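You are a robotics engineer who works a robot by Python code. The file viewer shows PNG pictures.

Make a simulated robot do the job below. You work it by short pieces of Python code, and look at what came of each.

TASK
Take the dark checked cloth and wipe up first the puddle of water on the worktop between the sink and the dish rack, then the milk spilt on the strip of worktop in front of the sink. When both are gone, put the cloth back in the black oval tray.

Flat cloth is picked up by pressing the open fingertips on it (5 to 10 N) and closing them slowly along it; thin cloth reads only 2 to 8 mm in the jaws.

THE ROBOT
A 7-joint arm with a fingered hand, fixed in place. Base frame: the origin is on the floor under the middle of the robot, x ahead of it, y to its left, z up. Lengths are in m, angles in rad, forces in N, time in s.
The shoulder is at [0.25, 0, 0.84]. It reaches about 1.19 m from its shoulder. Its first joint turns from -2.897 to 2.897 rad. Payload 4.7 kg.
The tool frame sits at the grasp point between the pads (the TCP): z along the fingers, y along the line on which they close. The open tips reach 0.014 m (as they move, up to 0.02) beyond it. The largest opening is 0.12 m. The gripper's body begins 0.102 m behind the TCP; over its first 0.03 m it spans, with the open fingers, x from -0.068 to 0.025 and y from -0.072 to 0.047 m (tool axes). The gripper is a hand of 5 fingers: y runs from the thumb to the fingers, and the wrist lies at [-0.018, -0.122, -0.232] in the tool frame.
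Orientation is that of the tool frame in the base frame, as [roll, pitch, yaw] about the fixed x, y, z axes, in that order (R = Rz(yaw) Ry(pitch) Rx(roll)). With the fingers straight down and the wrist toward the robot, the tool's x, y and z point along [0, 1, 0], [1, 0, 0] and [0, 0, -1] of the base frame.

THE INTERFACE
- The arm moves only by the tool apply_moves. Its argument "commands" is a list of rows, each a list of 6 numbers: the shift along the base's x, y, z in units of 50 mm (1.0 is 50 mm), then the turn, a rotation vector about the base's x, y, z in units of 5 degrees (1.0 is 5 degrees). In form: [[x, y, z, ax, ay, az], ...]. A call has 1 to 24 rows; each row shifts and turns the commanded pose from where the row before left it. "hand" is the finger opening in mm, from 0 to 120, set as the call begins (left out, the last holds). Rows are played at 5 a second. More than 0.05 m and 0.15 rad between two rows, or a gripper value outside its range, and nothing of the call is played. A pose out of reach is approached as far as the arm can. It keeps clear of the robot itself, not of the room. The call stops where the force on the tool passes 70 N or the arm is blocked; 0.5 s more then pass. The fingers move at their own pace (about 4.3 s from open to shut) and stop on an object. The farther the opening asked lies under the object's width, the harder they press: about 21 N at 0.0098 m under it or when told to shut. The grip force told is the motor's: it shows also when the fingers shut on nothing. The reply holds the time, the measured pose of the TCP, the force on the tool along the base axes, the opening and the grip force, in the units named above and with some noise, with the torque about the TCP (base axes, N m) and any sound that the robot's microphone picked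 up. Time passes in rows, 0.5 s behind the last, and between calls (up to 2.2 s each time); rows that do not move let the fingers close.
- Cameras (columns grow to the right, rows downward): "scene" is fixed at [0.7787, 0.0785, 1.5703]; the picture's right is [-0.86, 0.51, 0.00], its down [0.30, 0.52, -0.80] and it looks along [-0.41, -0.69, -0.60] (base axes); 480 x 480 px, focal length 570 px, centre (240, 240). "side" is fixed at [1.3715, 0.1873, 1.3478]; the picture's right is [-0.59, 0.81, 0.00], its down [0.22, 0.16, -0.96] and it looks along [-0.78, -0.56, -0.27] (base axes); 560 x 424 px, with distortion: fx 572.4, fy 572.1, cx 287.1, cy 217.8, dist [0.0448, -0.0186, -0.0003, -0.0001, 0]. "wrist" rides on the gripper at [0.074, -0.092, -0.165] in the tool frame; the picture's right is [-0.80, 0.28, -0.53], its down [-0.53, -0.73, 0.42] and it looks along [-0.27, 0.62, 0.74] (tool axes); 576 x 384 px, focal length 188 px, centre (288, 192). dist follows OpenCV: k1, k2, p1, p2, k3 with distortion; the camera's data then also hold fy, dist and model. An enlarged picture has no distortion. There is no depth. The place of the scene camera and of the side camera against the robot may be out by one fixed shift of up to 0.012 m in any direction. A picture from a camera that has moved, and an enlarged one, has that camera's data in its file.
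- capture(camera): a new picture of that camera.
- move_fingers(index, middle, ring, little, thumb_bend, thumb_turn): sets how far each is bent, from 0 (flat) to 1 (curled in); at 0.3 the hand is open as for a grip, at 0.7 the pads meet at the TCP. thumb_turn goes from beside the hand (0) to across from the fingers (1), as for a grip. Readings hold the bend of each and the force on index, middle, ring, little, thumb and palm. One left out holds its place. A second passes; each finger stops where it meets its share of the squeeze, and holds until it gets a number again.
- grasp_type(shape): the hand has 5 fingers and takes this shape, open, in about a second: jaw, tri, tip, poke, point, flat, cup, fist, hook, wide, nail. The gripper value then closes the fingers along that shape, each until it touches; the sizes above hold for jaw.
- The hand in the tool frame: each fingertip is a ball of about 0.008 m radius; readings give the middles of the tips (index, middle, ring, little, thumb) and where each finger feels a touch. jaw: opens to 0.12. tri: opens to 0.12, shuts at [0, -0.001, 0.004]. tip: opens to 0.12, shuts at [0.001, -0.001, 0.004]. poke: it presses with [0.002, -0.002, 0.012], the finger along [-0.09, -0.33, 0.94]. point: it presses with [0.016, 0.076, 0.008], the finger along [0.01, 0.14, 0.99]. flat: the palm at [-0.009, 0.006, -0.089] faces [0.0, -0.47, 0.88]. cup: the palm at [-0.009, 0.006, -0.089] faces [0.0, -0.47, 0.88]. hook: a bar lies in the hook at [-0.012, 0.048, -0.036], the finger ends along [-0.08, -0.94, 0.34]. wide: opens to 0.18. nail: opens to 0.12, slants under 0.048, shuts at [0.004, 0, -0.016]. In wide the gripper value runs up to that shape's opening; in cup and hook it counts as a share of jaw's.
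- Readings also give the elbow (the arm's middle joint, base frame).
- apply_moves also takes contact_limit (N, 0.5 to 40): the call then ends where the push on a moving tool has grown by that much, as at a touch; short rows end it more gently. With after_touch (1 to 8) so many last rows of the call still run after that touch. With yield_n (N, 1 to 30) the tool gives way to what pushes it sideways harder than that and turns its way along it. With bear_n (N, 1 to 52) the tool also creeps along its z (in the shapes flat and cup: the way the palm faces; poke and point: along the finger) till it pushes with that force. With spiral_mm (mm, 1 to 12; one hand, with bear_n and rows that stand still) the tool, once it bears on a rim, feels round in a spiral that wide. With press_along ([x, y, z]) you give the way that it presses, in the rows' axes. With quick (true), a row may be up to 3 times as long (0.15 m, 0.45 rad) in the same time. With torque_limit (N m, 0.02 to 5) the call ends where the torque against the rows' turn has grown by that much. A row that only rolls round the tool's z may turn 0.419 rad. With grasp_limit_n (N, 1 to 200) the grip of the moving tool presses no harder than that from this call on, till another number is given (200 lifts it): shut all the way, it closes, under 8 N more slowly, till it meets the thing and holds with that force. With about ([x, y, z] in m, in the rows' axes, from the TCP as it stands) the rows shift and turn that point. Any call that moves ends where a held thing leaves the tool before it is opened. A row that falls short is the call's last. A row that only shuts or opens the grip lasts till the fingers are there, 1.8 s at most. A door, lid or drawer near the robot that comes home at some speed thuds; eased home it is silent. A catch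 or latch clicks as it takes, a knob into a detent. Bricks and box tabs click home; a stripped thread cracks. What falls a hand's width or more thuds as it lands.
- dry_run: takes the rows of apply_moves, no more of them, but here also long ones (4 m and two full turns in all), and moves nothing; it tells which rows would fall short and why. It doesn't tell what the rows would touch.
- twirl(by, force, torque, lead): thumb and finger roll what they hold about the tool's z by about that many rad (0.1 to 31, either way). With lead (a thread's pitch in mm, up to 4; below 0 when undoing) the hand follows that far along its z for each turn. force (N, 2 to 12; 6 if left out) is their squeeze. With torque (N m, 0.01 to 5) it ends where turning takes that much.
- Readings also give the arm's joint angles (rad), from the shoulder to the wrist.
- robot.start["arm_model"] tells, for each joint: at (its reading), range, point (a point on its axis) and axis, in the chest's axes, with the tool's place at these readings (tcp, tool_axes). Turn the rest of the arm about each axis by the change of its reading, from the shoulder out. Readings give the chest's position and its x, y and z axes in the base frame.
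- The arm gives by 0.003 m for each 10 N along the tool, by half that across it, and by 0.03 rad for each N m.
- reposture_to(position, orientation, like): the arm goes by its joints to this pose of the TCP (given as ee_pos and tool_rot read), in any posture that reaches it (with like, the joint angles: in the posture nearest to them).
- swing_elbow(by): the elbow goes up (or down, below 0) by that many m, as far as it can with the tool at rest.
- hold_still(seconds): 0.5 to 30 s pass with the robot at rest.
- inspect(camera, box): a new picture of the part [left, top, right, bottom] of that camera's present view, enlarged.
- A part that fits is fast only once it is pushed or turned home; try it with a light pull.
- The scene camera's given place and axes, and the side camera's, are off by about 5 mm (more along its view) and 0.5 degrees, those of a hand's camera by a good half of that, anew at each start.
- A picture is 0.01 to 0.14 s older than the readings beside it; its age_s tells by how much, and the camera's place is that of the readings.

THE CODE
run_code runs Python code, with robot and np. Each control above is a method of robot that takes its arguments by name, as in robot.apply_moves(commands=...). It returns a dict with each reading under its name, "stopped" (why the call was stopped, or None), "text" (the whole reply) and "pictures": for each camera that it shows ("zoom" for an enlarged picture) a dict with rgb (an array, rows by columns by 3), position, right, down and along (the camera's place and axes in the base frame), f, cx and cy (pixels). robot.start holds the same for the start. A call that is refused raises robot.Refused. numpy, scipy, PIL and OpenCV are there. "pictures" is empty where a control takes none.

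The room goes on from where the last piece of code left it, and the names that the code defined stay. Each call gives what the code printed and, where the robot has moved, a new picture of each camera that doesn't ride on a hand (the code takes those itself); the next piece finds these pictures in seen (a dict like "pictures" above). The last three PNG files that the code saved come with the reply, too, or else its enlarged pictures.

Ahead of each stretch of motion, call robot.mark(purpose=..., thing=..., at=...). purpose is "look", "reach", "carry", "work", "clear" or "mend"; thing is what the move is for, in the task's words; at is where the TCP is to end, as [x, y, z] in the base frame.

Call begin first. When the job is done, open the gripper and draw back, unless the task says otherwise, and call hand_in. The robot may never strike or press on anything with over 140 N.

Request:
begin()

```text
The code runs in /workdir/runs/start0.
clock: 0.0
ee_pos: [0.4485, -0.2166, 1.0864]
tool_rot: [3.14, -0.001, 1.571]
contact_force: [-0.5, -0.2, 0.1]
torque: [-0.02, -0.02, -0.02]
gripper_width: 0.1196
grasp_force: 0.0
shape: jaw
bend: [0.3, 0.3, 0.3, 0.3, 0.3, 0.97]
finger forces: [0.0, 0.0, 0.0, 0.0, 0.0, 0.0]
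fingertips: [[0.007, 0.0673, 0.0036], [-0.0142, 0.0677, 0.0047], [-0.0338, 0.0695, -0.0001], [-0.0513, 0.0671, -0.0215], [0.0004, -0.0697, 0.0027]]
joint angles: [1.257, -0.588, 0.206, 1.974, 0.625, 1.367, -1.33]
elbow: [0.1919, 0.1787, 1.2836]
chest position: [0.2502, 0.0003, 0.8393]
chest axes: [[1.0, 0.0002, -0.0001], [-0.0002, 1.0, 0.0], [0.0001, 0.0, 1.0]]
at 0 s; pictures: scene, side
```

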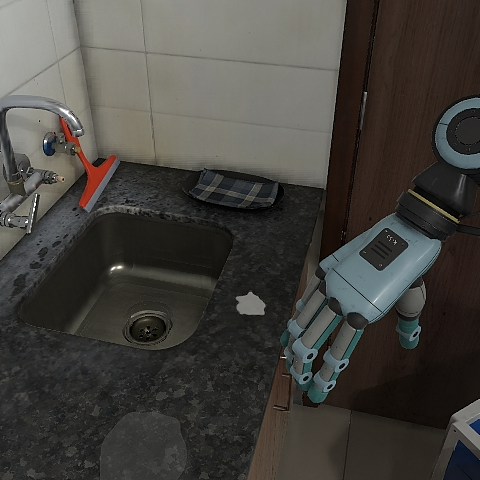

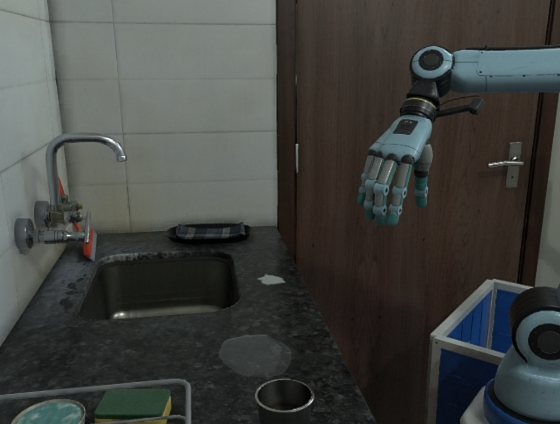

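```python
import numpy as np, cv2
from PIL import Image
print(robot.start.keys())
print(robot.start['arm_model'])
for k,p in robot.start['pictures'].items():
    print(k,{a:b for a,b in p.items() if a!='rgb'})
z1=robot.inspect(camera='scene',box=[170,130,300,260])['pictures']['zoom']
z2=robot.inspect(camera='side',box=[155,195,265,265])['pictures']['zoom']
w=robot.capture(camera='wrist')['pictures']['wrist']
print({a:b for a,b in z1.items() if a!='rgb'},z1['rgb'].shape)
print({a:b for a,b in z2.items() if a!='rgb'},z2['rgb'].shape)
print({a:b for a,b in w.items() if a!='rgb'})
Image.fromarray(z1['rgb']).save('a.png');Image.fromarray(z2['rgb']).save('b.png');Image.fromarray(w['rgb']).save('c.png')
```

```text
dict_keys(['stopped', 'text', 'clock', 'ee_pos', 'tool_rot', 'contact_force', 'torque', 'gripper_width', 'grasp_force', 'shape', 'bend', 'finger forces', 'fingertips', 'joint angles', 'elbow', 'chest position', 'chest axes', 'pictures', 'arm_model'])
{'at': [1.25716, -0.58818, 0.2056, 1.97449, 0.6243, 1.36712, -1.33012], 'range': [[-2.86234, 2.86234], [-1.46608, 2.05949], [-0.45379, 1.65806], [0.03491, 2.56563], [-2.86234, 2.86234], [-2.00713, 2.00713], [-3.00197, 3.00197]], 'point': [[-0.0001, 0.0, -0.1599], [-0.0001, 0.0, 0.0001], [-0.0418, 0.1287, 0.2029], [-0.0577, 0.1777, 0.445], [-0.0148, 0.0453, 0.4846], [0.0759, -0.2343, 0.4784], [0.118, -0.2343, 0.4225]], 'axis': [[0.0001, 0.0, -1.0], [0.9512, 0.3084, 0.0001], [0.9512, 0.3084, 0.0001], [0.9512, 0.3084, 0.0001], [0.3084, -0.951, -0.021], [0.7756, 0.2386, 0.5845], [0.6018, 0.0001, -0.7986]], 'slides': [False, False, False, False, False, False, False], 'tcp': [0.1983, -0.2165, 0.2461], 'tool_axes': [[-0.0002, 1.0, -0.0001], [1.0, 0.0002, 0.0], [0.0, -0.0001, -1.0]]}
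scene {'position': array([0.7787, 0.0785, 1.5703]), 'right': array([-0.8616,  0.5076,  0.    ]), 'down': array([ 0.305 ,  0.5177, -0.7993]), 'along': array([-0.4057, -0.6887, -0.6009]), 'f': 569.5, 'cx': 240.0, 'cy': 240.0, 'age_s': 0.114}
wrist {'position': array([ 0.3566, -0.1437,  1.2516]), 'right': array([ 0.2783, -0.8037,  0.5259]), 'down': array([-0.7326, -0.5317, -0.425 ]), 'along': array([ 0.6213, -0.267 , -0.7367]), 'f': 188.0, 'cx': 288.0, 'cy': 192.0, 'age_s': 0.107}
side {'position': array([1.3715, 0.1873, 1.3478]), 'right': array([-0.5865,  0.8099,  0.    ]), 'down': array([ 0.2189,  0.1585, -0.9628]), 'along': array([-0.7798, -0.5647, -0.2702]), 'f': 572.4, 'cx': 287.1, 'cy': 217.8, 'fy': 572.1, 'dist': array([ 0.0448, -0.0186, -0.0003, -0.0001,  0.    ]), 'model': 'radial', 'age_s': 0.096}
{'position': array([0.7787, 0.0785, 1.5703]), 'right': array([-0.8616,  0.5076,  0.    ]), 'down': array([ 0.305 ,  0.5177, -0.7993]), 'along': array([-0.4057, -0.6887, -0.6009]), 'f': 2102.9, 'cx': 258.5, 'cy': 406.2, 'age_s': 0.114} (480, 480, 3)
{'position': array([1.3715, 0.1873, 1.3478]), 'right': array([-0.5865,  0.8099,  0.    ]), 'down': array([ 0.2189,  0.1585, -0.9628]), 'along': array([-0.7798, -0.5647, -0.2702]), 'f': 2921.2, 'cx': 672.5, 'cy': 147.7, 'age_s': 0.096} (420, 560, 3)
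{'position': array([ 0.3566, -0.1437,  1.2516]), 'right': array([ 0.2783, -0.8037,  0.5259]), 'down': array([-0.7326, -0.5317, -0.425 ]), 'along': array([ 0.6213, -0.267 , -0.7367]), 'f': 188.0, 'cx': 288.0, 'cy': 192.0, 'age_s': 0.107}
at 0 s; pictures: a.png, b.png, c.png
```

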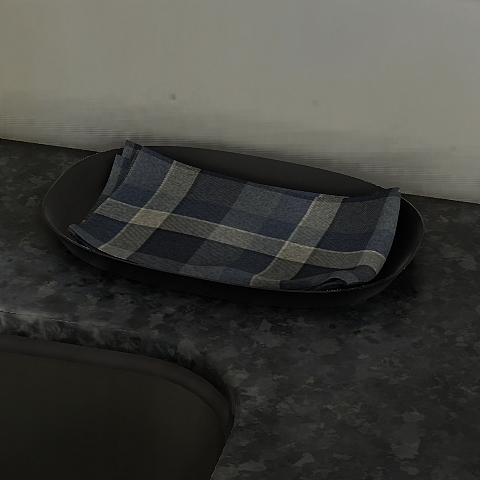

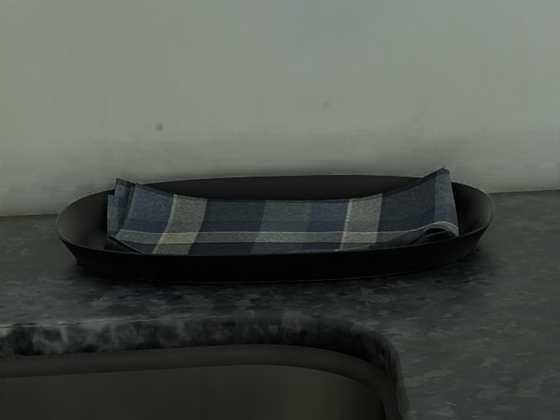

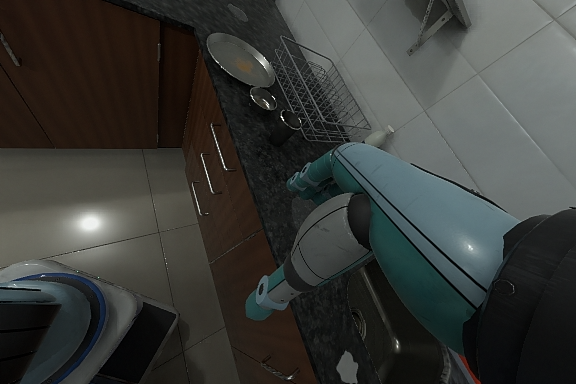

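```python
def ray(p,u,v):
    x=(u-p['cx'])/p['f']; y=(v-p['cy'])/p.get('fy',p['f'])
    if 'dist' in p and p['dist'] is not None:
        K=np.array([[p['f'],0,p['cx']],[0,p['fy'],p['cy']],[0,0,1]])
        x,y=cv2.undistortPoints(np.array([[[u,v]]],float),K,np.array(p['dist'],float))[0,0]
    d=x*np.array(p['right'])+y*np.array(p['down'])+np.array(p['along'])
    return np.array(p['position']),d/np.linalg.norm(d)
def onz(p,u,v,z):
    o,d=ray(p,u,v); return o+d*(z-o[2])/d[2]
def tri(*obs):
    A=np.zeros((3,3));b=np.zeros(3);rs=[]
    for p,u,v in obs:
        o,d=ray(p,u,v);M=np.eye(3)-np.outer(d,d);A+=M;b+=M@o;rs.append((o,M))
    X=np.linalg.solve(A,b)
    return X.round(4),[round(float(np.linalg.norm(M@(X-o))),4) for o,M in rs]
def proj(p,X):
    d=np.array(X)-p['position'];z=d@p['along'];x=d@p['right']/z;y=d@p['down']/z
    if 'dist' in p and p['dist'] is not None:
        k1,k2,p1,p2,k3=p['dist'];r2=x*x+y*y;s=1+k1*r2+k2*r2*r2
        x,y=x*s+2*p1*x*y+p2*(r2+2*x*x),y*s+p1*(r2+2*y*y)+2*p2*x*y
    return np.array([p['cx']+p['f']*x,p['cy']+p.get('fy',p['f'])*y])
def br(rgb,g=0.6,s=2):
    im=(255*(rgb/255.)**g).astype(np.uint8)
    return cv2.resize(im,None,fx=s,fy=s,interpolation=cv2.INTER_CUBIC)
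def sv(n,im): Image.fromarray(im).save(n)
def insp(c,b): return robot.inspect(camera=c,box=b)['pictures']['zoom']
m1=insp('scene',[210,265,290,345]); m2=insp('side',[225,245,319,316])
p1=insp('scene',[85,365,200,480]); p2=insp('side',[195,315,335,421])
def cat(a,b):
    h=max(a.shape[0],b.shape[0])
    f=lambda x:np.pad(x,((0,h-x.shape[0]),(0,0),(0,0)))
    return np.hstack([f(a),f(b)])
sv('a.png',cat(br(m1['rgb'],s=1.5),br(m2['rgb'],s=1.5)))
sv('b.png',cat(br(p1['rgb'],s=1.5),br(p2['rgb'],s=1.5)))
sv('c.png',cat(br(z1['rgb'],s=1.5),br(z2['rgb'],s=1.5)))
```

```text
at 0 s; pictures: a.png, b.png, c.png
```

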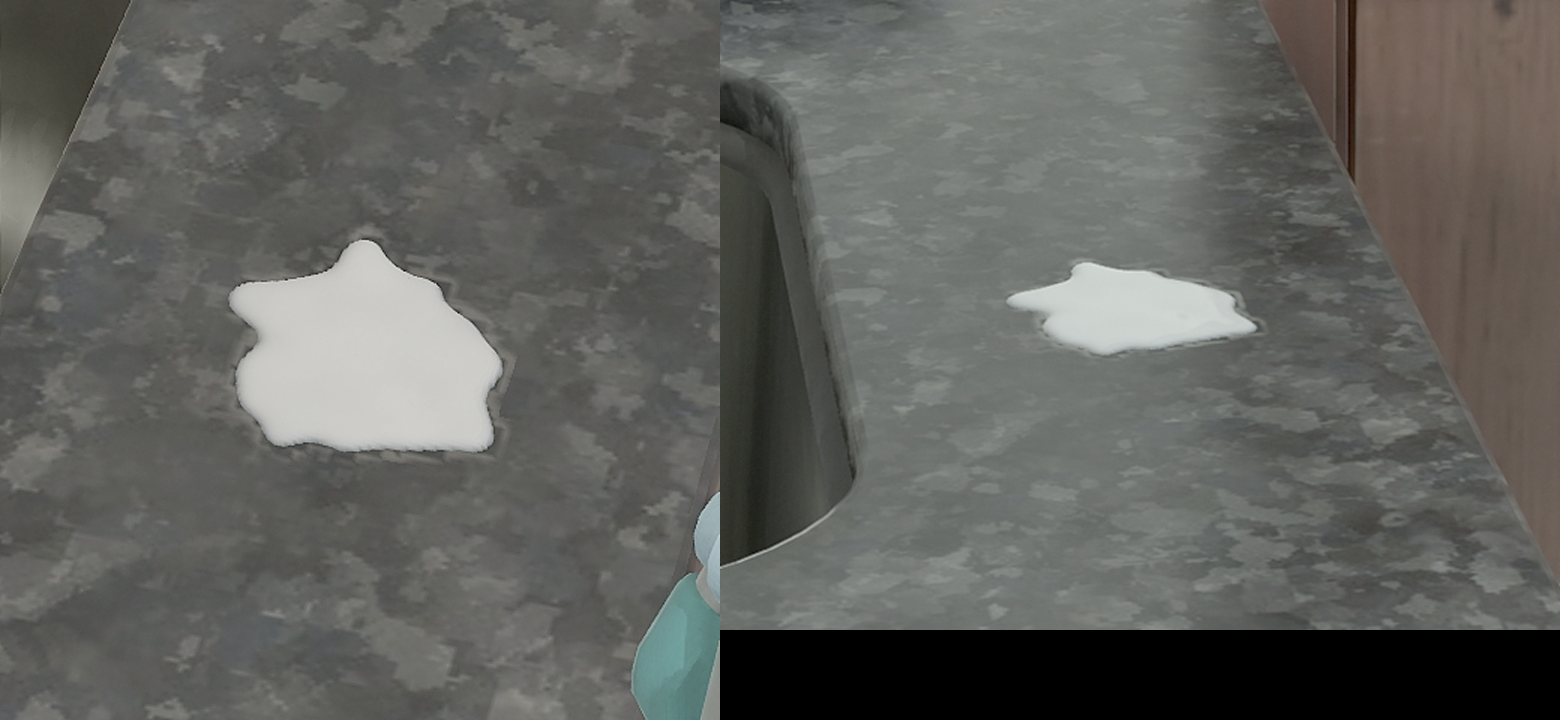

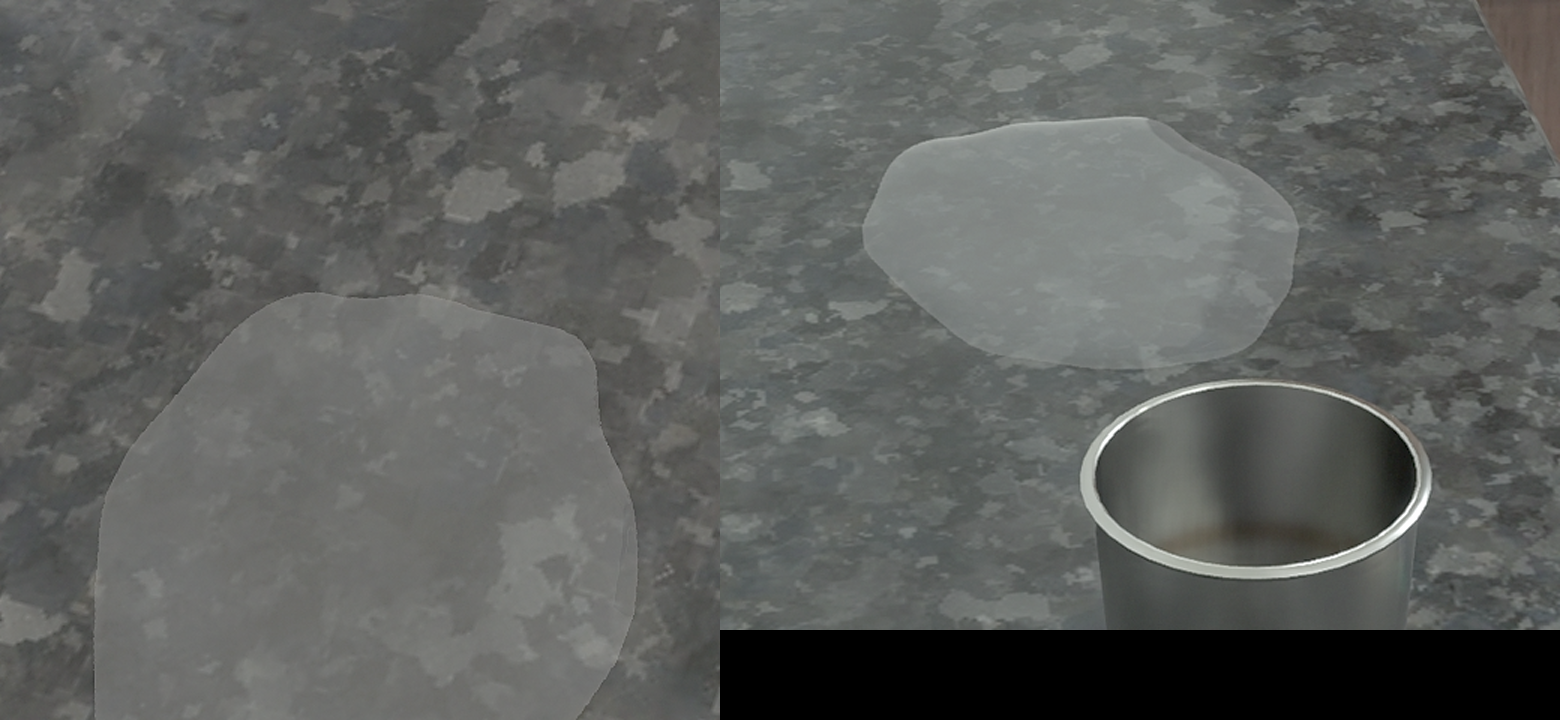

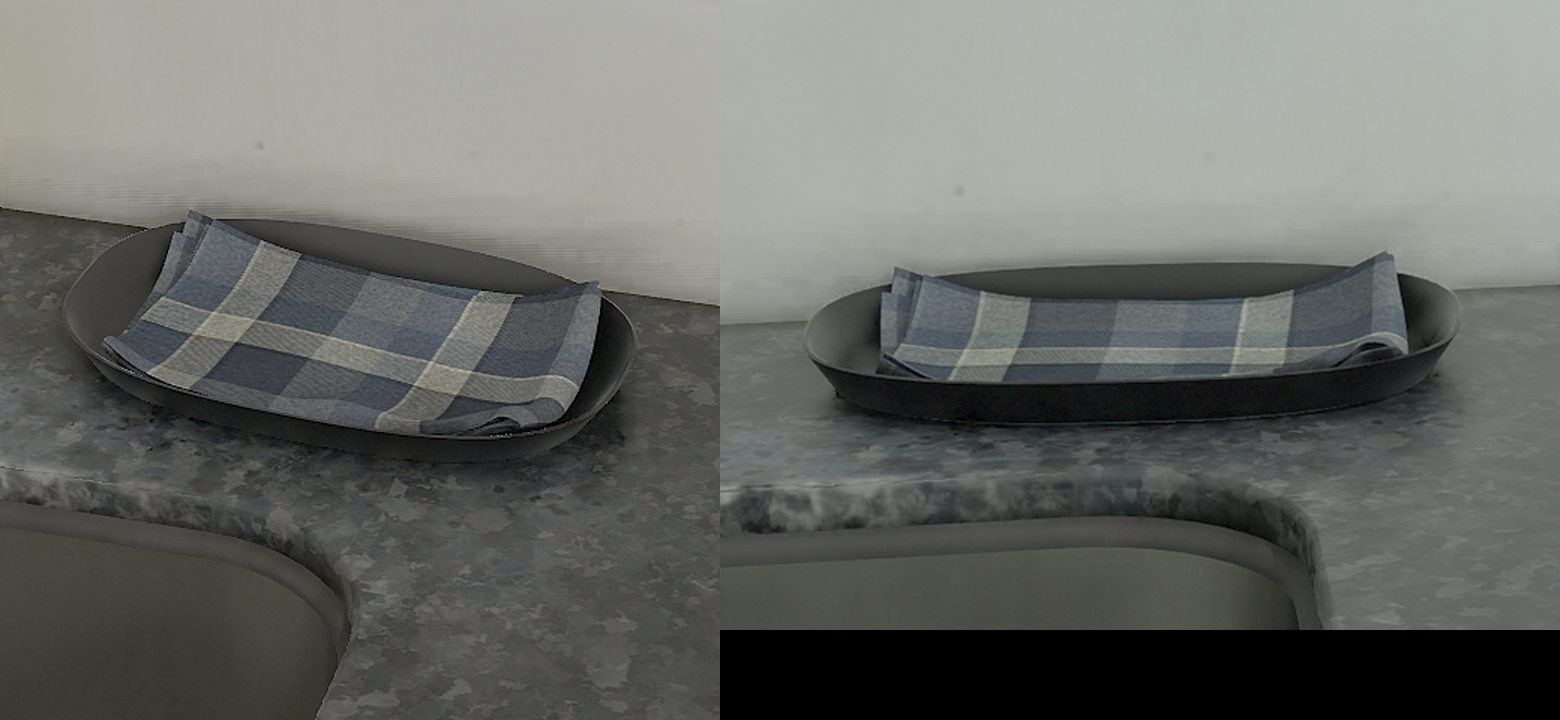

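```python
def T(a,b,pa,pb,s=1.5): return tri((a,pa[0]/s,pa[1]/s),(b,(pb[0]-720)/s,pb[1]/s))
print('milk')
for pa,pb in [((365,241),(1082,264)),((230,297),(1008,301)),((490,448),(1256,328)),((278,444),(1100,353))]: print(T(m1,m2,pa,pb))
print('table');
for pa,pb in [((480,195),(1015,77)),((589,178),(1085,56))]: print(T(p1,p2,pa,pb))
print('cloth')
for n,pa,pb in [('backL',(190,210),(895,267)),('backR',(599,282),(1388,252)),('crossL',(222,328),(988,356)),('crossR',(443,380),(1260,355)),('stripeLb',(264,242),(981,291)),('stripeLb2',(301,254),(1031,297)),('stripeRb',(478,293),(1243,298)),('stripeRb2',(516,296),(1294,291)),('wall spot',(260,146),(958,190)),('wall2',(473,155),(1209,157)),('frontL',(104,340),(880,358))]: print(n,T(z1,z2,pa,pb))
```

```text
milk
(array([ 0.3513, -0.6123,  0.8392]), [0.0036, 0.0036])
(array([ 0.3849, -0.6112,  0.8396]), [0.0035, 0.0035])
(array([ 0.3625, -0.5454,  0.8402]), [0.0036, 0.0036])
(array([ 0.3982, -0.5694,  0.839 ]), [0.0038, 0.0038])
table
(array([ 0.5979, -0.4735,  0.8398]), [0.0023, 0.0023])
(array([ 0.572 , -0.4649,  0.8393]), [0.0025, 0.0025])
cloth
backL (array([ 0.2258, -1.0416,  0.8633]), [0.0047, 0.0047])
backR (array([ 0.1058, -0.8903,  0.8673]), [0.0047, 0.0047])
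crossL (array([ 0.2483, -0.9695,  0.8462]), [0.0042, 0.0042])
crossR (array([ 0.1873, -0.8855,  0.8463]), [0.0047, 0.0047])
stripeLb (array([ 0.2007, -1.0196,  0.8509]), [0.0054, 0.0054])
stripeLb2 (array([ 0.1903, -1.0034,  0.8492]), [0.0048, 0.0048])
stripeRb (array([ 0.1378, -0.9381,  0.8472]), [0.0054, 0.0054])
stripeRb2 (array([ 0.1288, -0.9199,  0.8517]), [0.0045, 0.0045])
wall spot (array([ 0.1897, -1.0415,  0.8863]), [0.0052, 0.0052])
wall2 (array([ 0.1217, -0.9691,  0.8968]), [0.0051, 0.0051])
frontL (array([ 0.3066, -0.9655,  0.8609]), [0.0043, 0.0043])
at 0 s; pictures: none, as the robot has not moved
```

```python
def projN(p,P):
    d=P-p['position'];z=d@p['along'];x=d@p['right']/z;y=d@p['down']/z
    if p.get('dist') is not None:
        k1,k2,p1_,p2_,k3=p['dist'];r2=x*x+y*y;s=1+k1*r2+k2*r2*r2
        x,y=x*s,y*s
    u=p['cx']+p['f']*x;v=p['cy']+p.get('fy',p['f'])*y
    u=np.where(z>0,u,-1e3)
    return u,v
def ortho(p,x0,x1,y0,y1,z=0.84,res=0.001,g=0.6,grid=0.1):
    xs=np.arange(x0,x1,res);ys=np.arange(y1,y0,-res)
    X,Y=np.meshgrid(xs,ys);P=np.stack([X,Y,np.full_like(X,z)],-1)
    u,v=projN(p,P)
    im=cv2.remap(br(p['rgb'],g,1),u.astype(np.float32),v.astype(np.float32),cv2.INTER_CUBIC)
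    if grid:
        for x in np.arange(np.ceil(x0/grid)*grid,x1,grid):
            c=int(round((x-x0)/res));cv2.line(im,(c,0),(c,im.shape[0]),(200,200,0),1);cv2.putText(im,'%.2f'%x,(c+2,12),0,0.4,(255,255,0))
        for y in np.arange(np.ceil(y0/grid)*grid,y1,grid):
            r=int(round((y1-y)/res));cv2.line(im,(0,r),(im.shape[1],r),(200,200,0),1);cv2.putText(im,'%.2f'%y,(2,r-2),0,0.4,(255,255,0))
    return im
S0=robot.start['pictures']
sv('a.png',ortho(S0['scene'],0,1.1,-1.2,0.0));sv('b.png',ortho(S0['side'],0,1.1,-1.2,0.0));sv('c.png',ortho(w,0.2,1.4,-0.8,0.4))
```

```text
at 0 s; pictures: a.png, b.png, c.png
```

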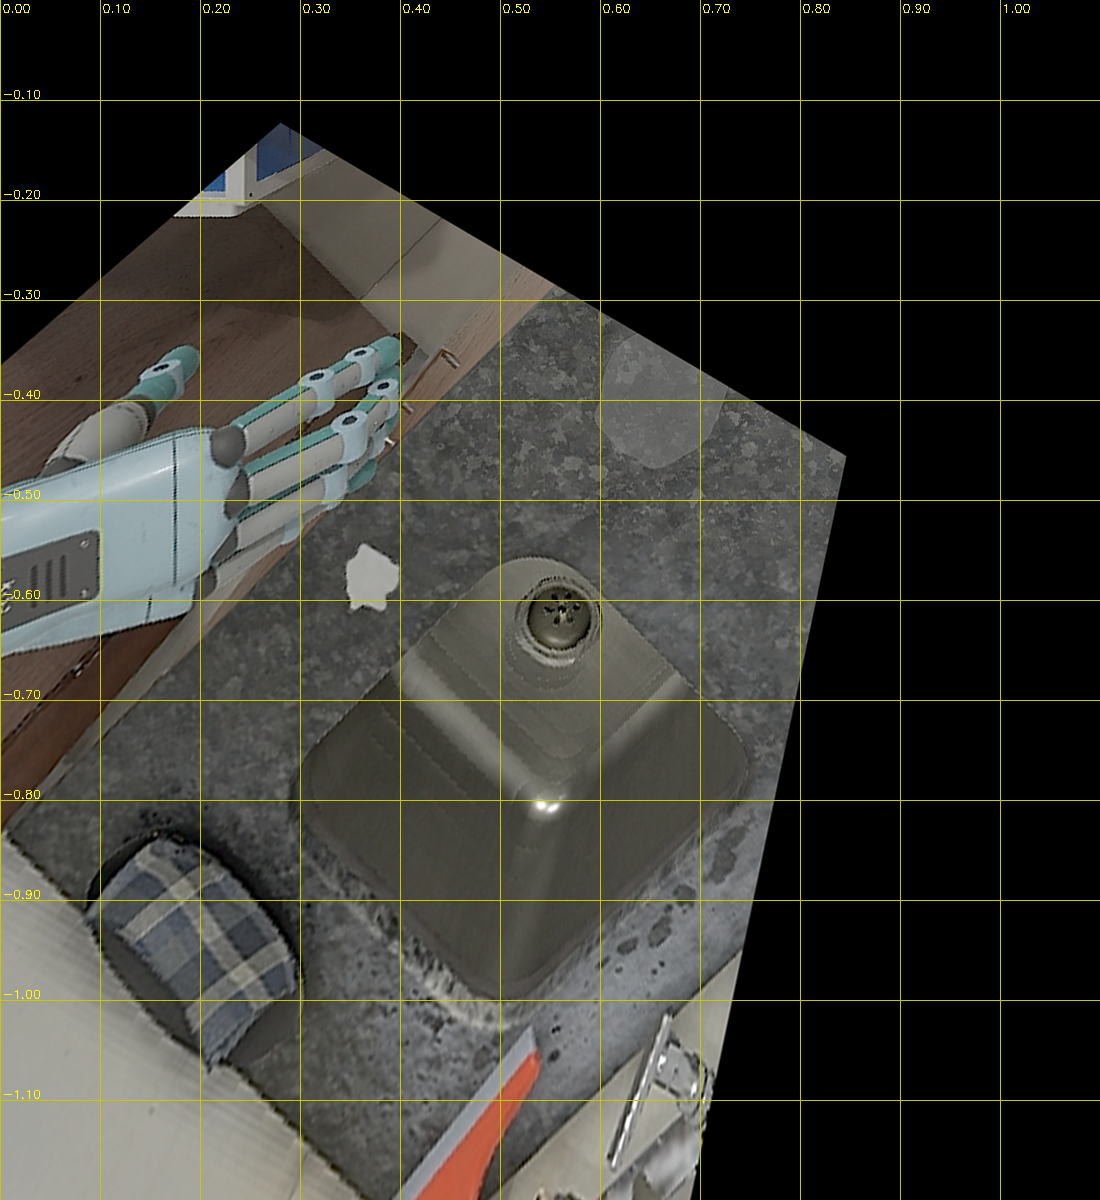

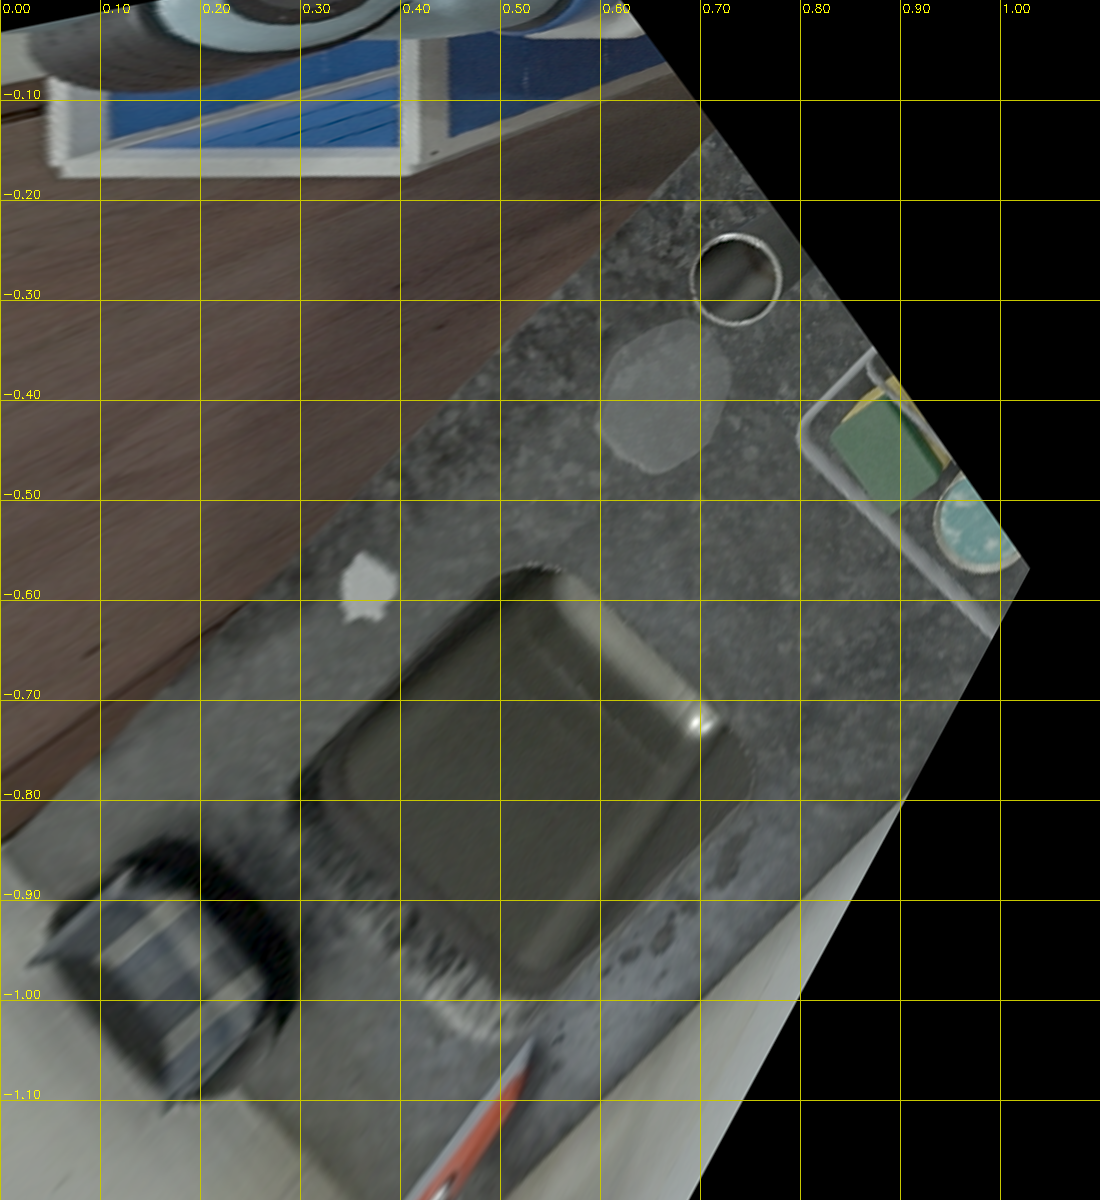

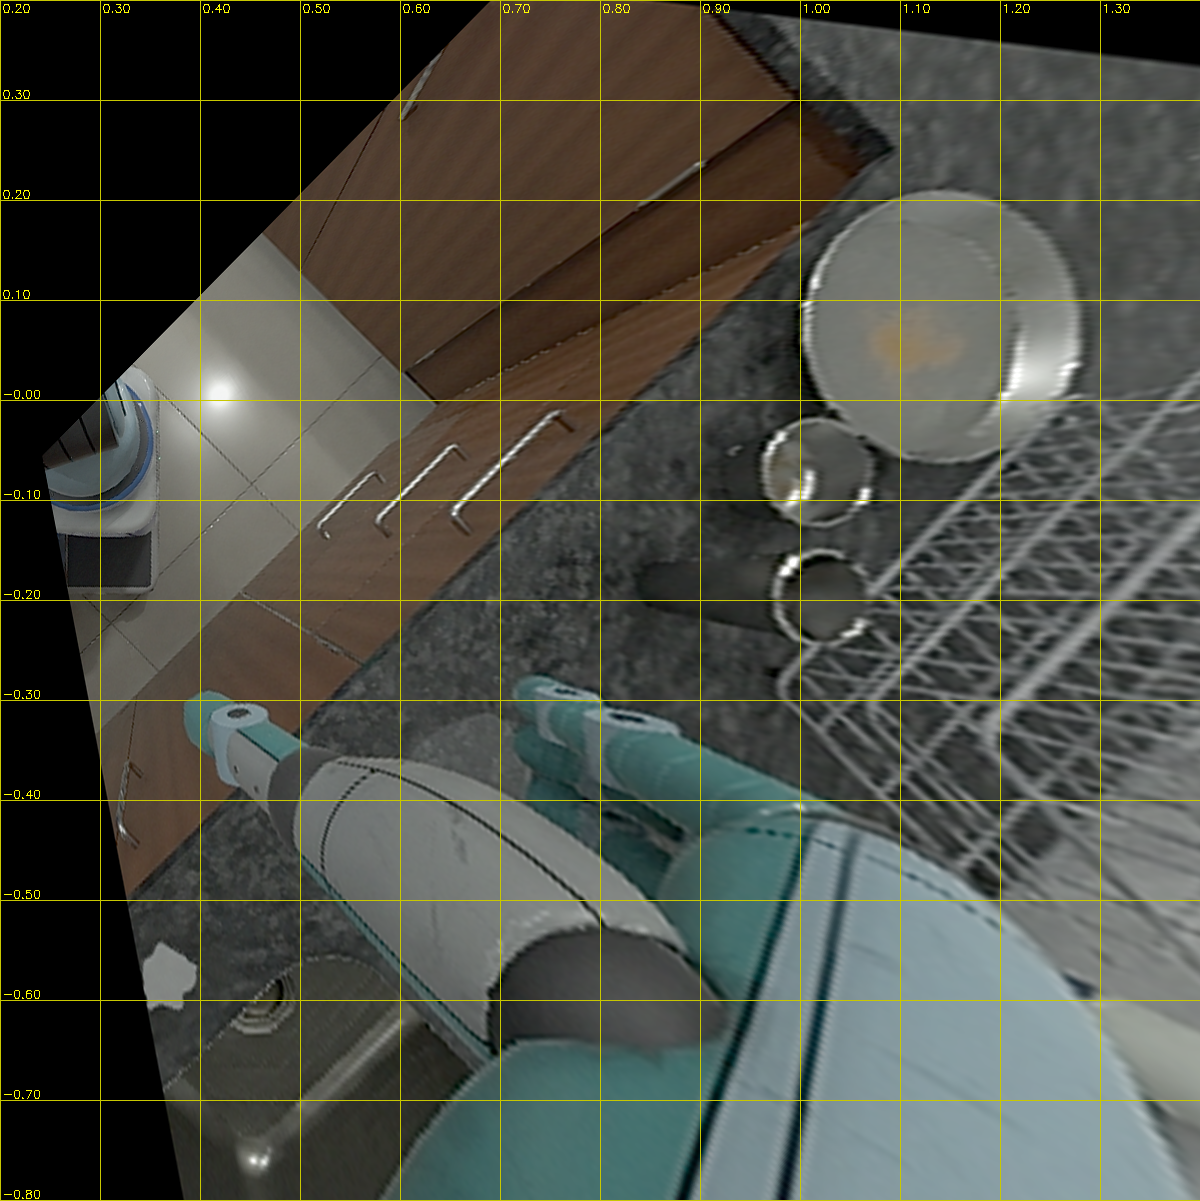

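```python
from scipy.spatial.transform import Rotation as Rot
st=robot.start
def Rm(r): return Rot.from_euler('xyz',r['tool_rot']).as_matrix()
def Ryaw(deg):
    t=np.radians(deg);y=np.array([np.cos(t),np.sin(t),0]);z=np.array([0,0,-1.]);return np.stack([np.cross(y,z),y,z],1)
def tips(r): return np.array(r['ee_pos'])+np.array(r['fingertips'])@Rm(r).T
def over(p,pts,s=1.5,g=0.6):
    im=br(p['rgb'],g,s)
    for X in pts:
        u,v=proj(p,X)*s;cv2.circle(im,(int(u),int(v)),3,(255,0,0),-1)
    return im
h1=insp('scene',[270,260,430,420]);h2=insp('side',[300,35,560,235])
pts=list(tips(st))+[np.array(st['ee_pos'])+Rm(st)@np.array([-0.018,-0.122,-0.232])]
sv('a.png',cat(over(h1,pts),over(h2,pts)))
print('spout',tri((S0['scene'],78,132),(S0['side'],122,158)))
print('cup rim',tri((w,291,120),(S0['side'],284.5,395)))
def rows_to(r,P,R,n,via=None):
    p0=np.array(r['ee_pos']);P=np.array(P,float)
    rv=Rot.from_matrix(R@Rm(r).T).as_rotvec()
    t=np.linspace(0,1,n+1)
    v=np.minimum(1,np.minimum((np.arange(n)+0.7)/max(1,n*0.2),(n-np.arange(n)-0.3)/max(1,n*0.25)))
    s=np.r_[0,np.cumsum(v)]/v.sum()
    ctrl=[p0]+[np.array(x,float) for x in (via or [])]+[P]
    from scipy.special import comb
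    tt=np.linspace(0,1,400);k=len(ctrl)-1
    C=sum(comb(k,i)*(tt**i*(1-tt)**(k-i))[:,None]*c for i,c in enumerate(ctrl))
    L=np.r_[0,np.cumsum(np.linalg.norm(np.diff(C,axis=0),axis=1))]
    Q=np.stack([np.interp(s*L[-1],L,C[:,i]) for i in range(3)],1)
    return np.hstack([np.diff(Q,axis=0)/0.05,np.diff(s)[:,None]*np.degrees(rv)/5]).round(4).tolist()
def show(r):
    for k in ['stopped','clock','ee_pos','tool_rot','contact_force','torque','gripper_width','grasp_force','finger forces','bend']: print(k,r.get(k),end='; ')
    print()
rows=rows_to(st,[0.222,-0.925,0.92],Ryaw(-54),22,via=[[0.27,-0.85,1.06]])
print(np.linalg.norm(np.array(rows)[:,:3],axis=1).max())
print(robot.dry_run(commands=rows+[[0,0,-1.3,0,0,0]])['text'])
```

```text
spout (array([ 0.564 , -0.8452,  1.1286]), [0.0039, 0.0039])
cup rim (array([ 0.8595, -0.1867,  0.9383]), [0.0008, 0.0008])
0.892913321661179
every row is in reach
fingertips at the last pose, as now bent (base frame): [[0.267, -0.976, 0.85], [0.251, -0.987, 0.849], [0.236, -1.0, 0.854], [0.22, -1.009, 0.876], [0.181, -0.869, 0.852]]
at 0 s; pictures: scene, side, a.png
```

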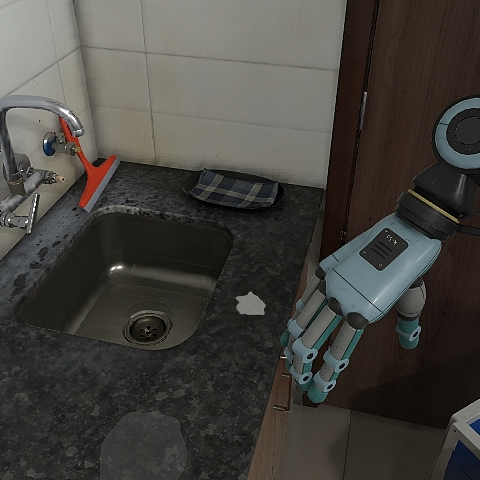

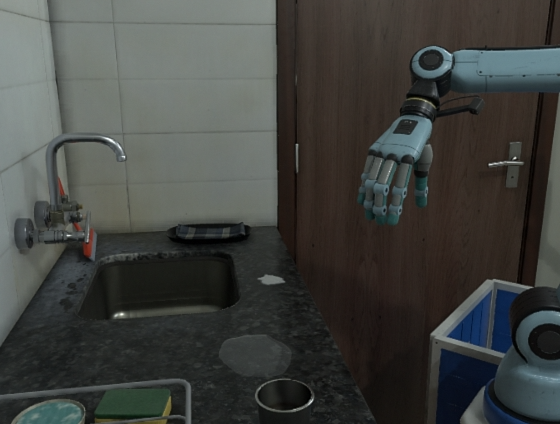

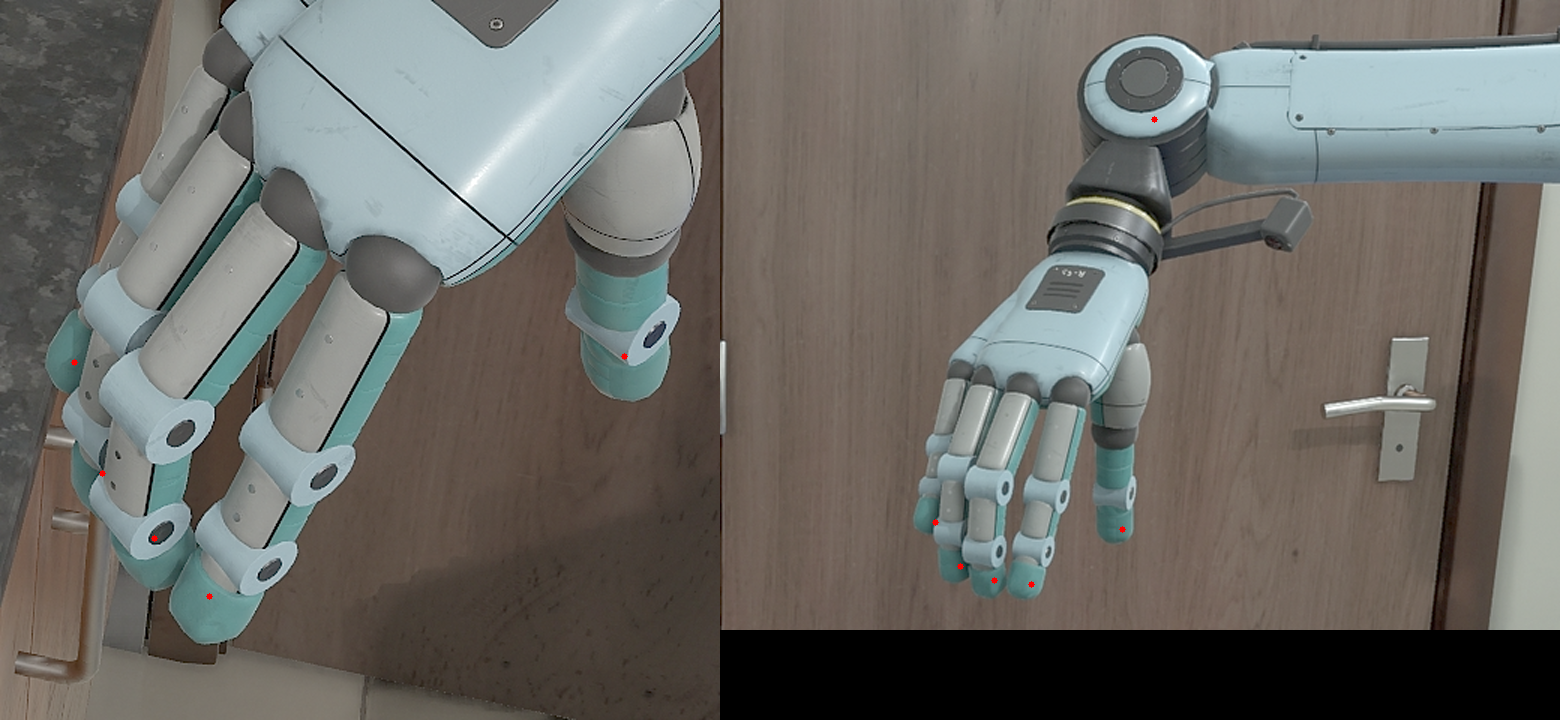

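```python
P=[0.228,-0.918,0.915]
robot.mark(purpose='reach',thing='dark checked cloth',at=[0.218,-0.928,0.858])
rows=rows_to(st,P,Ryaw(-54),22,via=[[0.275,-0.84,1.05]])
r=robot.apply_moves(commands=rows,hand=85);show(r);print(r['joint angles'],r['elbow'],tips(r).round(3))
w1=robot.capture(camera='wrist')['pictures']['wrist']
a=insp('scene',[160,90,320,250]);b=insp('side',[140,140,290,255])
sv('a.png',cat(over(a,tips(r)),over(b,tips(r))));sv('b.png',over(w1,tips(r),2.5));sv('c.png',ortho(w1,0,0.5,-1.15,-0.7,z=0.846,res=0.0005,grid=0.05))
```

```text
stopped None; clock 5.0; ee_pos [0.2262, -0.9186, 0.9138]; tool_rot [-3.14, -0.001, 0.625]; contact_force [-0.4, -0.5, -0.1]; torque [0.03, -0.03, -0.03]; gripper_width 0.0865; grasp_force 0.1; finger forces [0.0, 0.1, 0.0, 0.1, 0.0, 0.1]; bend [0.42, 0.42, 0.41, 0.41, 0.41, 0.99]; 
[1.702, 0.853, 0.072, 0.665, 0.48, 1.101, -0.88] [0.1931, -0.4017, 1.1138] [[ 0.262 -0.956  0.909]
 [ 0.244 -0.968  0.909]
 [ 0.229 -0.98   0.914]
 [ 0.217 -0.992  0.929]
 [ 0.196 -0.876  0.91 ]]
at 5 s; pictures: scene, side, a.png, b.png, c.png
```

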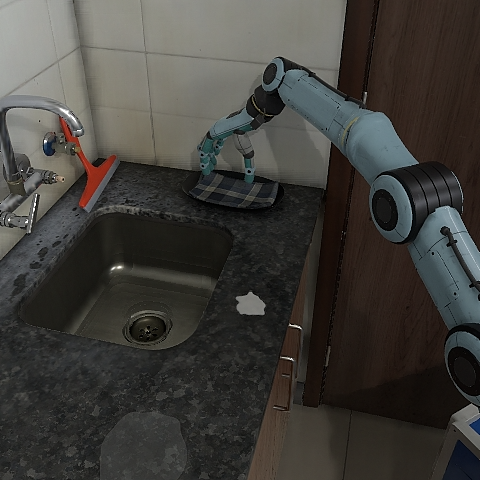

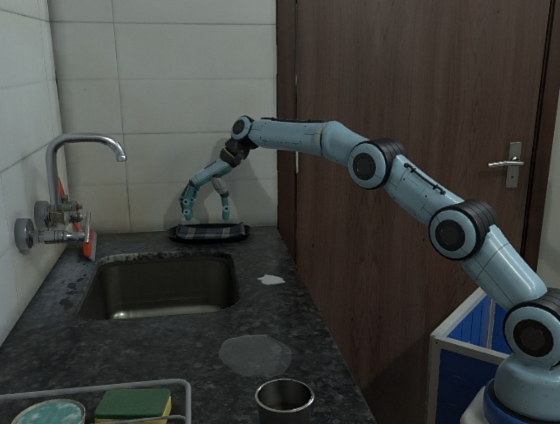

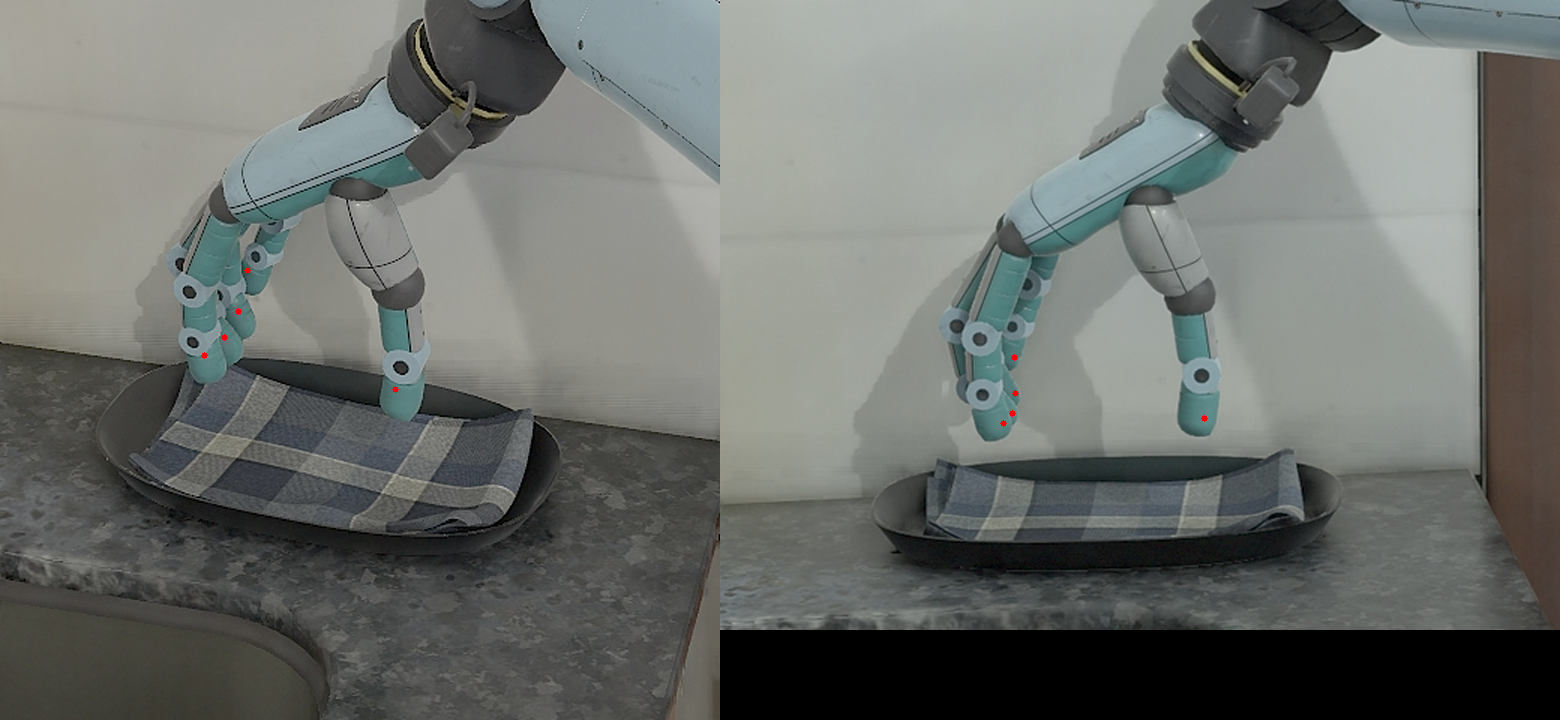

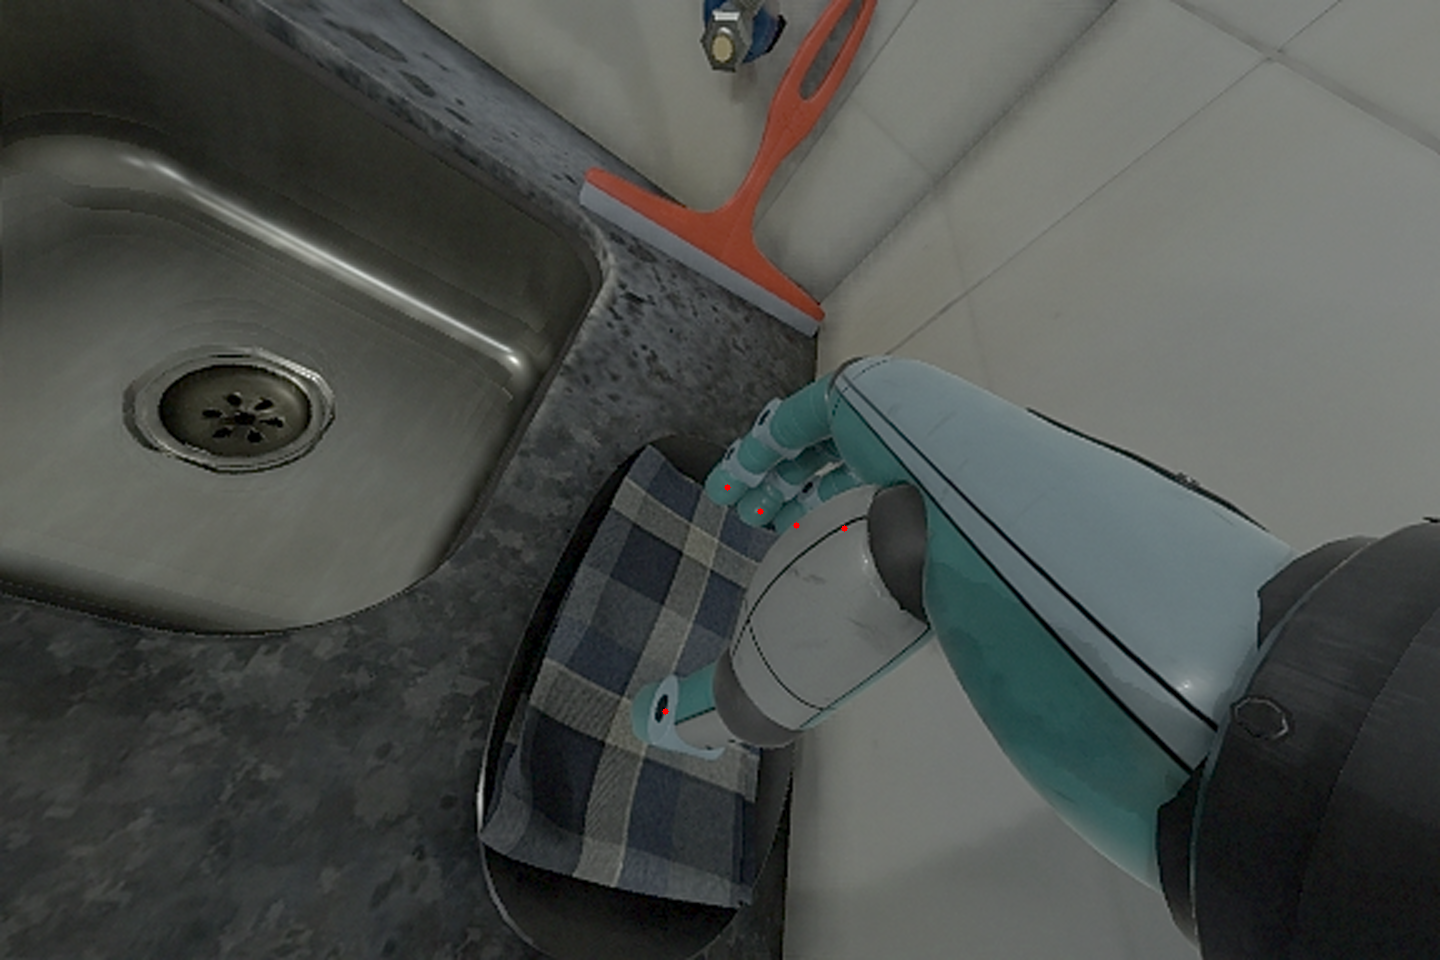

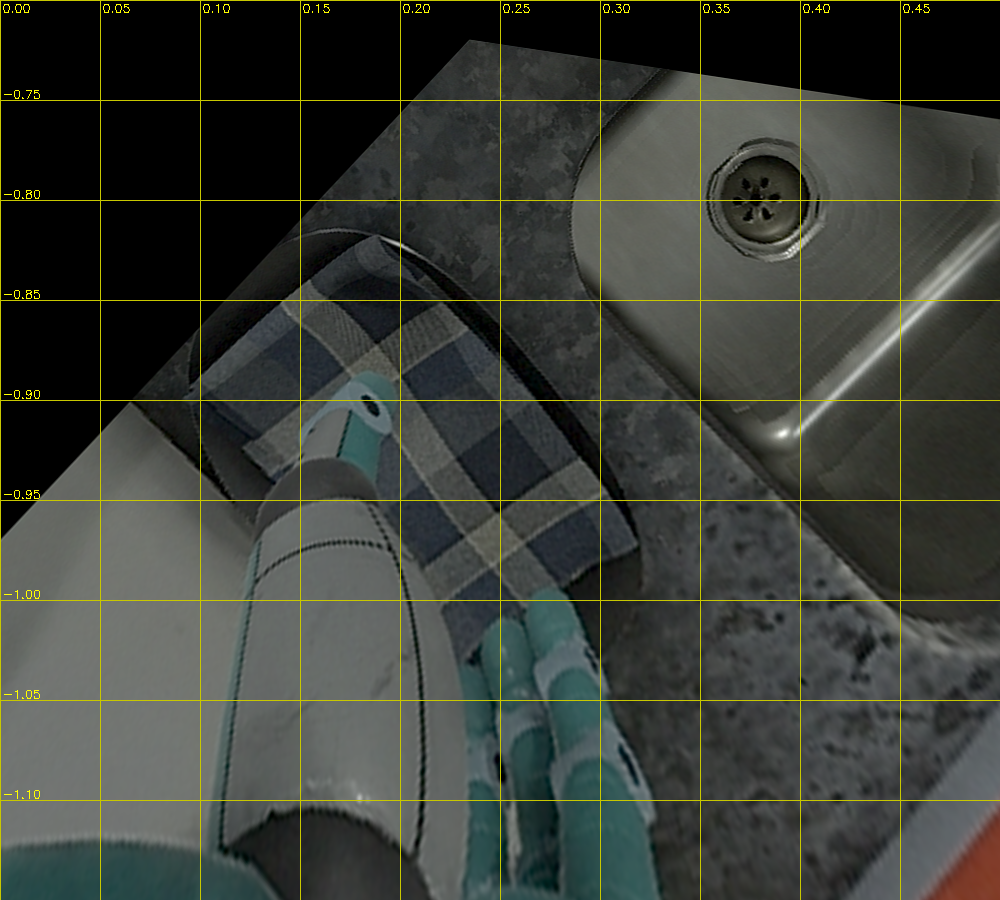

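```python
robot.mark(purpose='reach',thing='dark checked cloth',at=[0.217,-0.928,0.856])
rows=rows_to(r,[0.217,-0.928,0.849],Ryaw(-54),8,via=[[0.217,-0.928,0.885]])
r=robot.apply_moves(commands=rows,contact_limit=3);show(r);print(tips(r).round(3));print(r['text'])
a=insp('scene',[170,120,300,250]);b=insp('side',[155,180,265,265])
sv('a.png',cat(over(a,[]),over(b,[])))
```

```text
stopped stopped in row 8: the force on the tool changed by as much as was asked; the commanded pose now lies on the row's line, as far along as the tool got; clock 8.3; ee_pos [0.2195, -0.9283, 0.8611]; tool_rot [3.135, 0.0, 0.627]; contact_force [-0.3, 0.8, 2.8]; torque [-0.07, -0.06, -0.03]; gripper_width 0.0863; grasp_force 0.0; finger forces [0.0, 0.0, 0.0, 0.0, 0.1, 0.0]; bend [0.42, 0.42, 0.41, 0.41, 0.41, 0.99]; 
[[ 0.255 -0.966  0.857]
 [ 0.238 -0.977  0.856]
 [ 0.223 -0.989  0.862]
 [ 0.21  -1.002  0.877]
 [ 0.189 -0.886  0.857]]
clock: 8.3
ee_pos: [0.2195, -0.9283, 0.8611]
tool_rot: [3.135, 0.0, 0.627]
contact_force: [-0.3, 0.8, 2.8]
torque: [-0.07, -0.06, -0.03]
gripper_width: 0.0863
grasp_force: 0.0
shape: jaw
bend: [0.42, 0.42, 0.41, 0.41, 0.41, 0.99]
finger forces: [0.0, 0.0, 0.0, 0.0, 0.1, 0.0]
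fingertips: [[0.0071, 0.0515, 0.0048], [-0.0139, 0.0504, 0.0051], [-0.0332, 0.0515, -0.0005], [-0.0507, 0.054, -0.0156], [0.0002, -0.0524, 0.0042]]
joint angles: [1.71, 0.859, 0.122, 0.703, 0.515, 1.018, -0.944]
elbow: [0.1955, -0.4098, 1.0987]
joints allow a turn about the tool's z of: [1.92, -0.349]
chest position: [0.2501, 0.0002, 0.8393]
chest axes: [[1.0, 0.0, 0.0], [0.0, 1.0, 0.0001], [0.0, -0.0001, 1.0]]
stopped in row 8: the force on the tool changed by as much as was asked; the commanded pose now lies on the row's line, as far along as the tool got
at 8 s; pictures: scene, side, a.png
```

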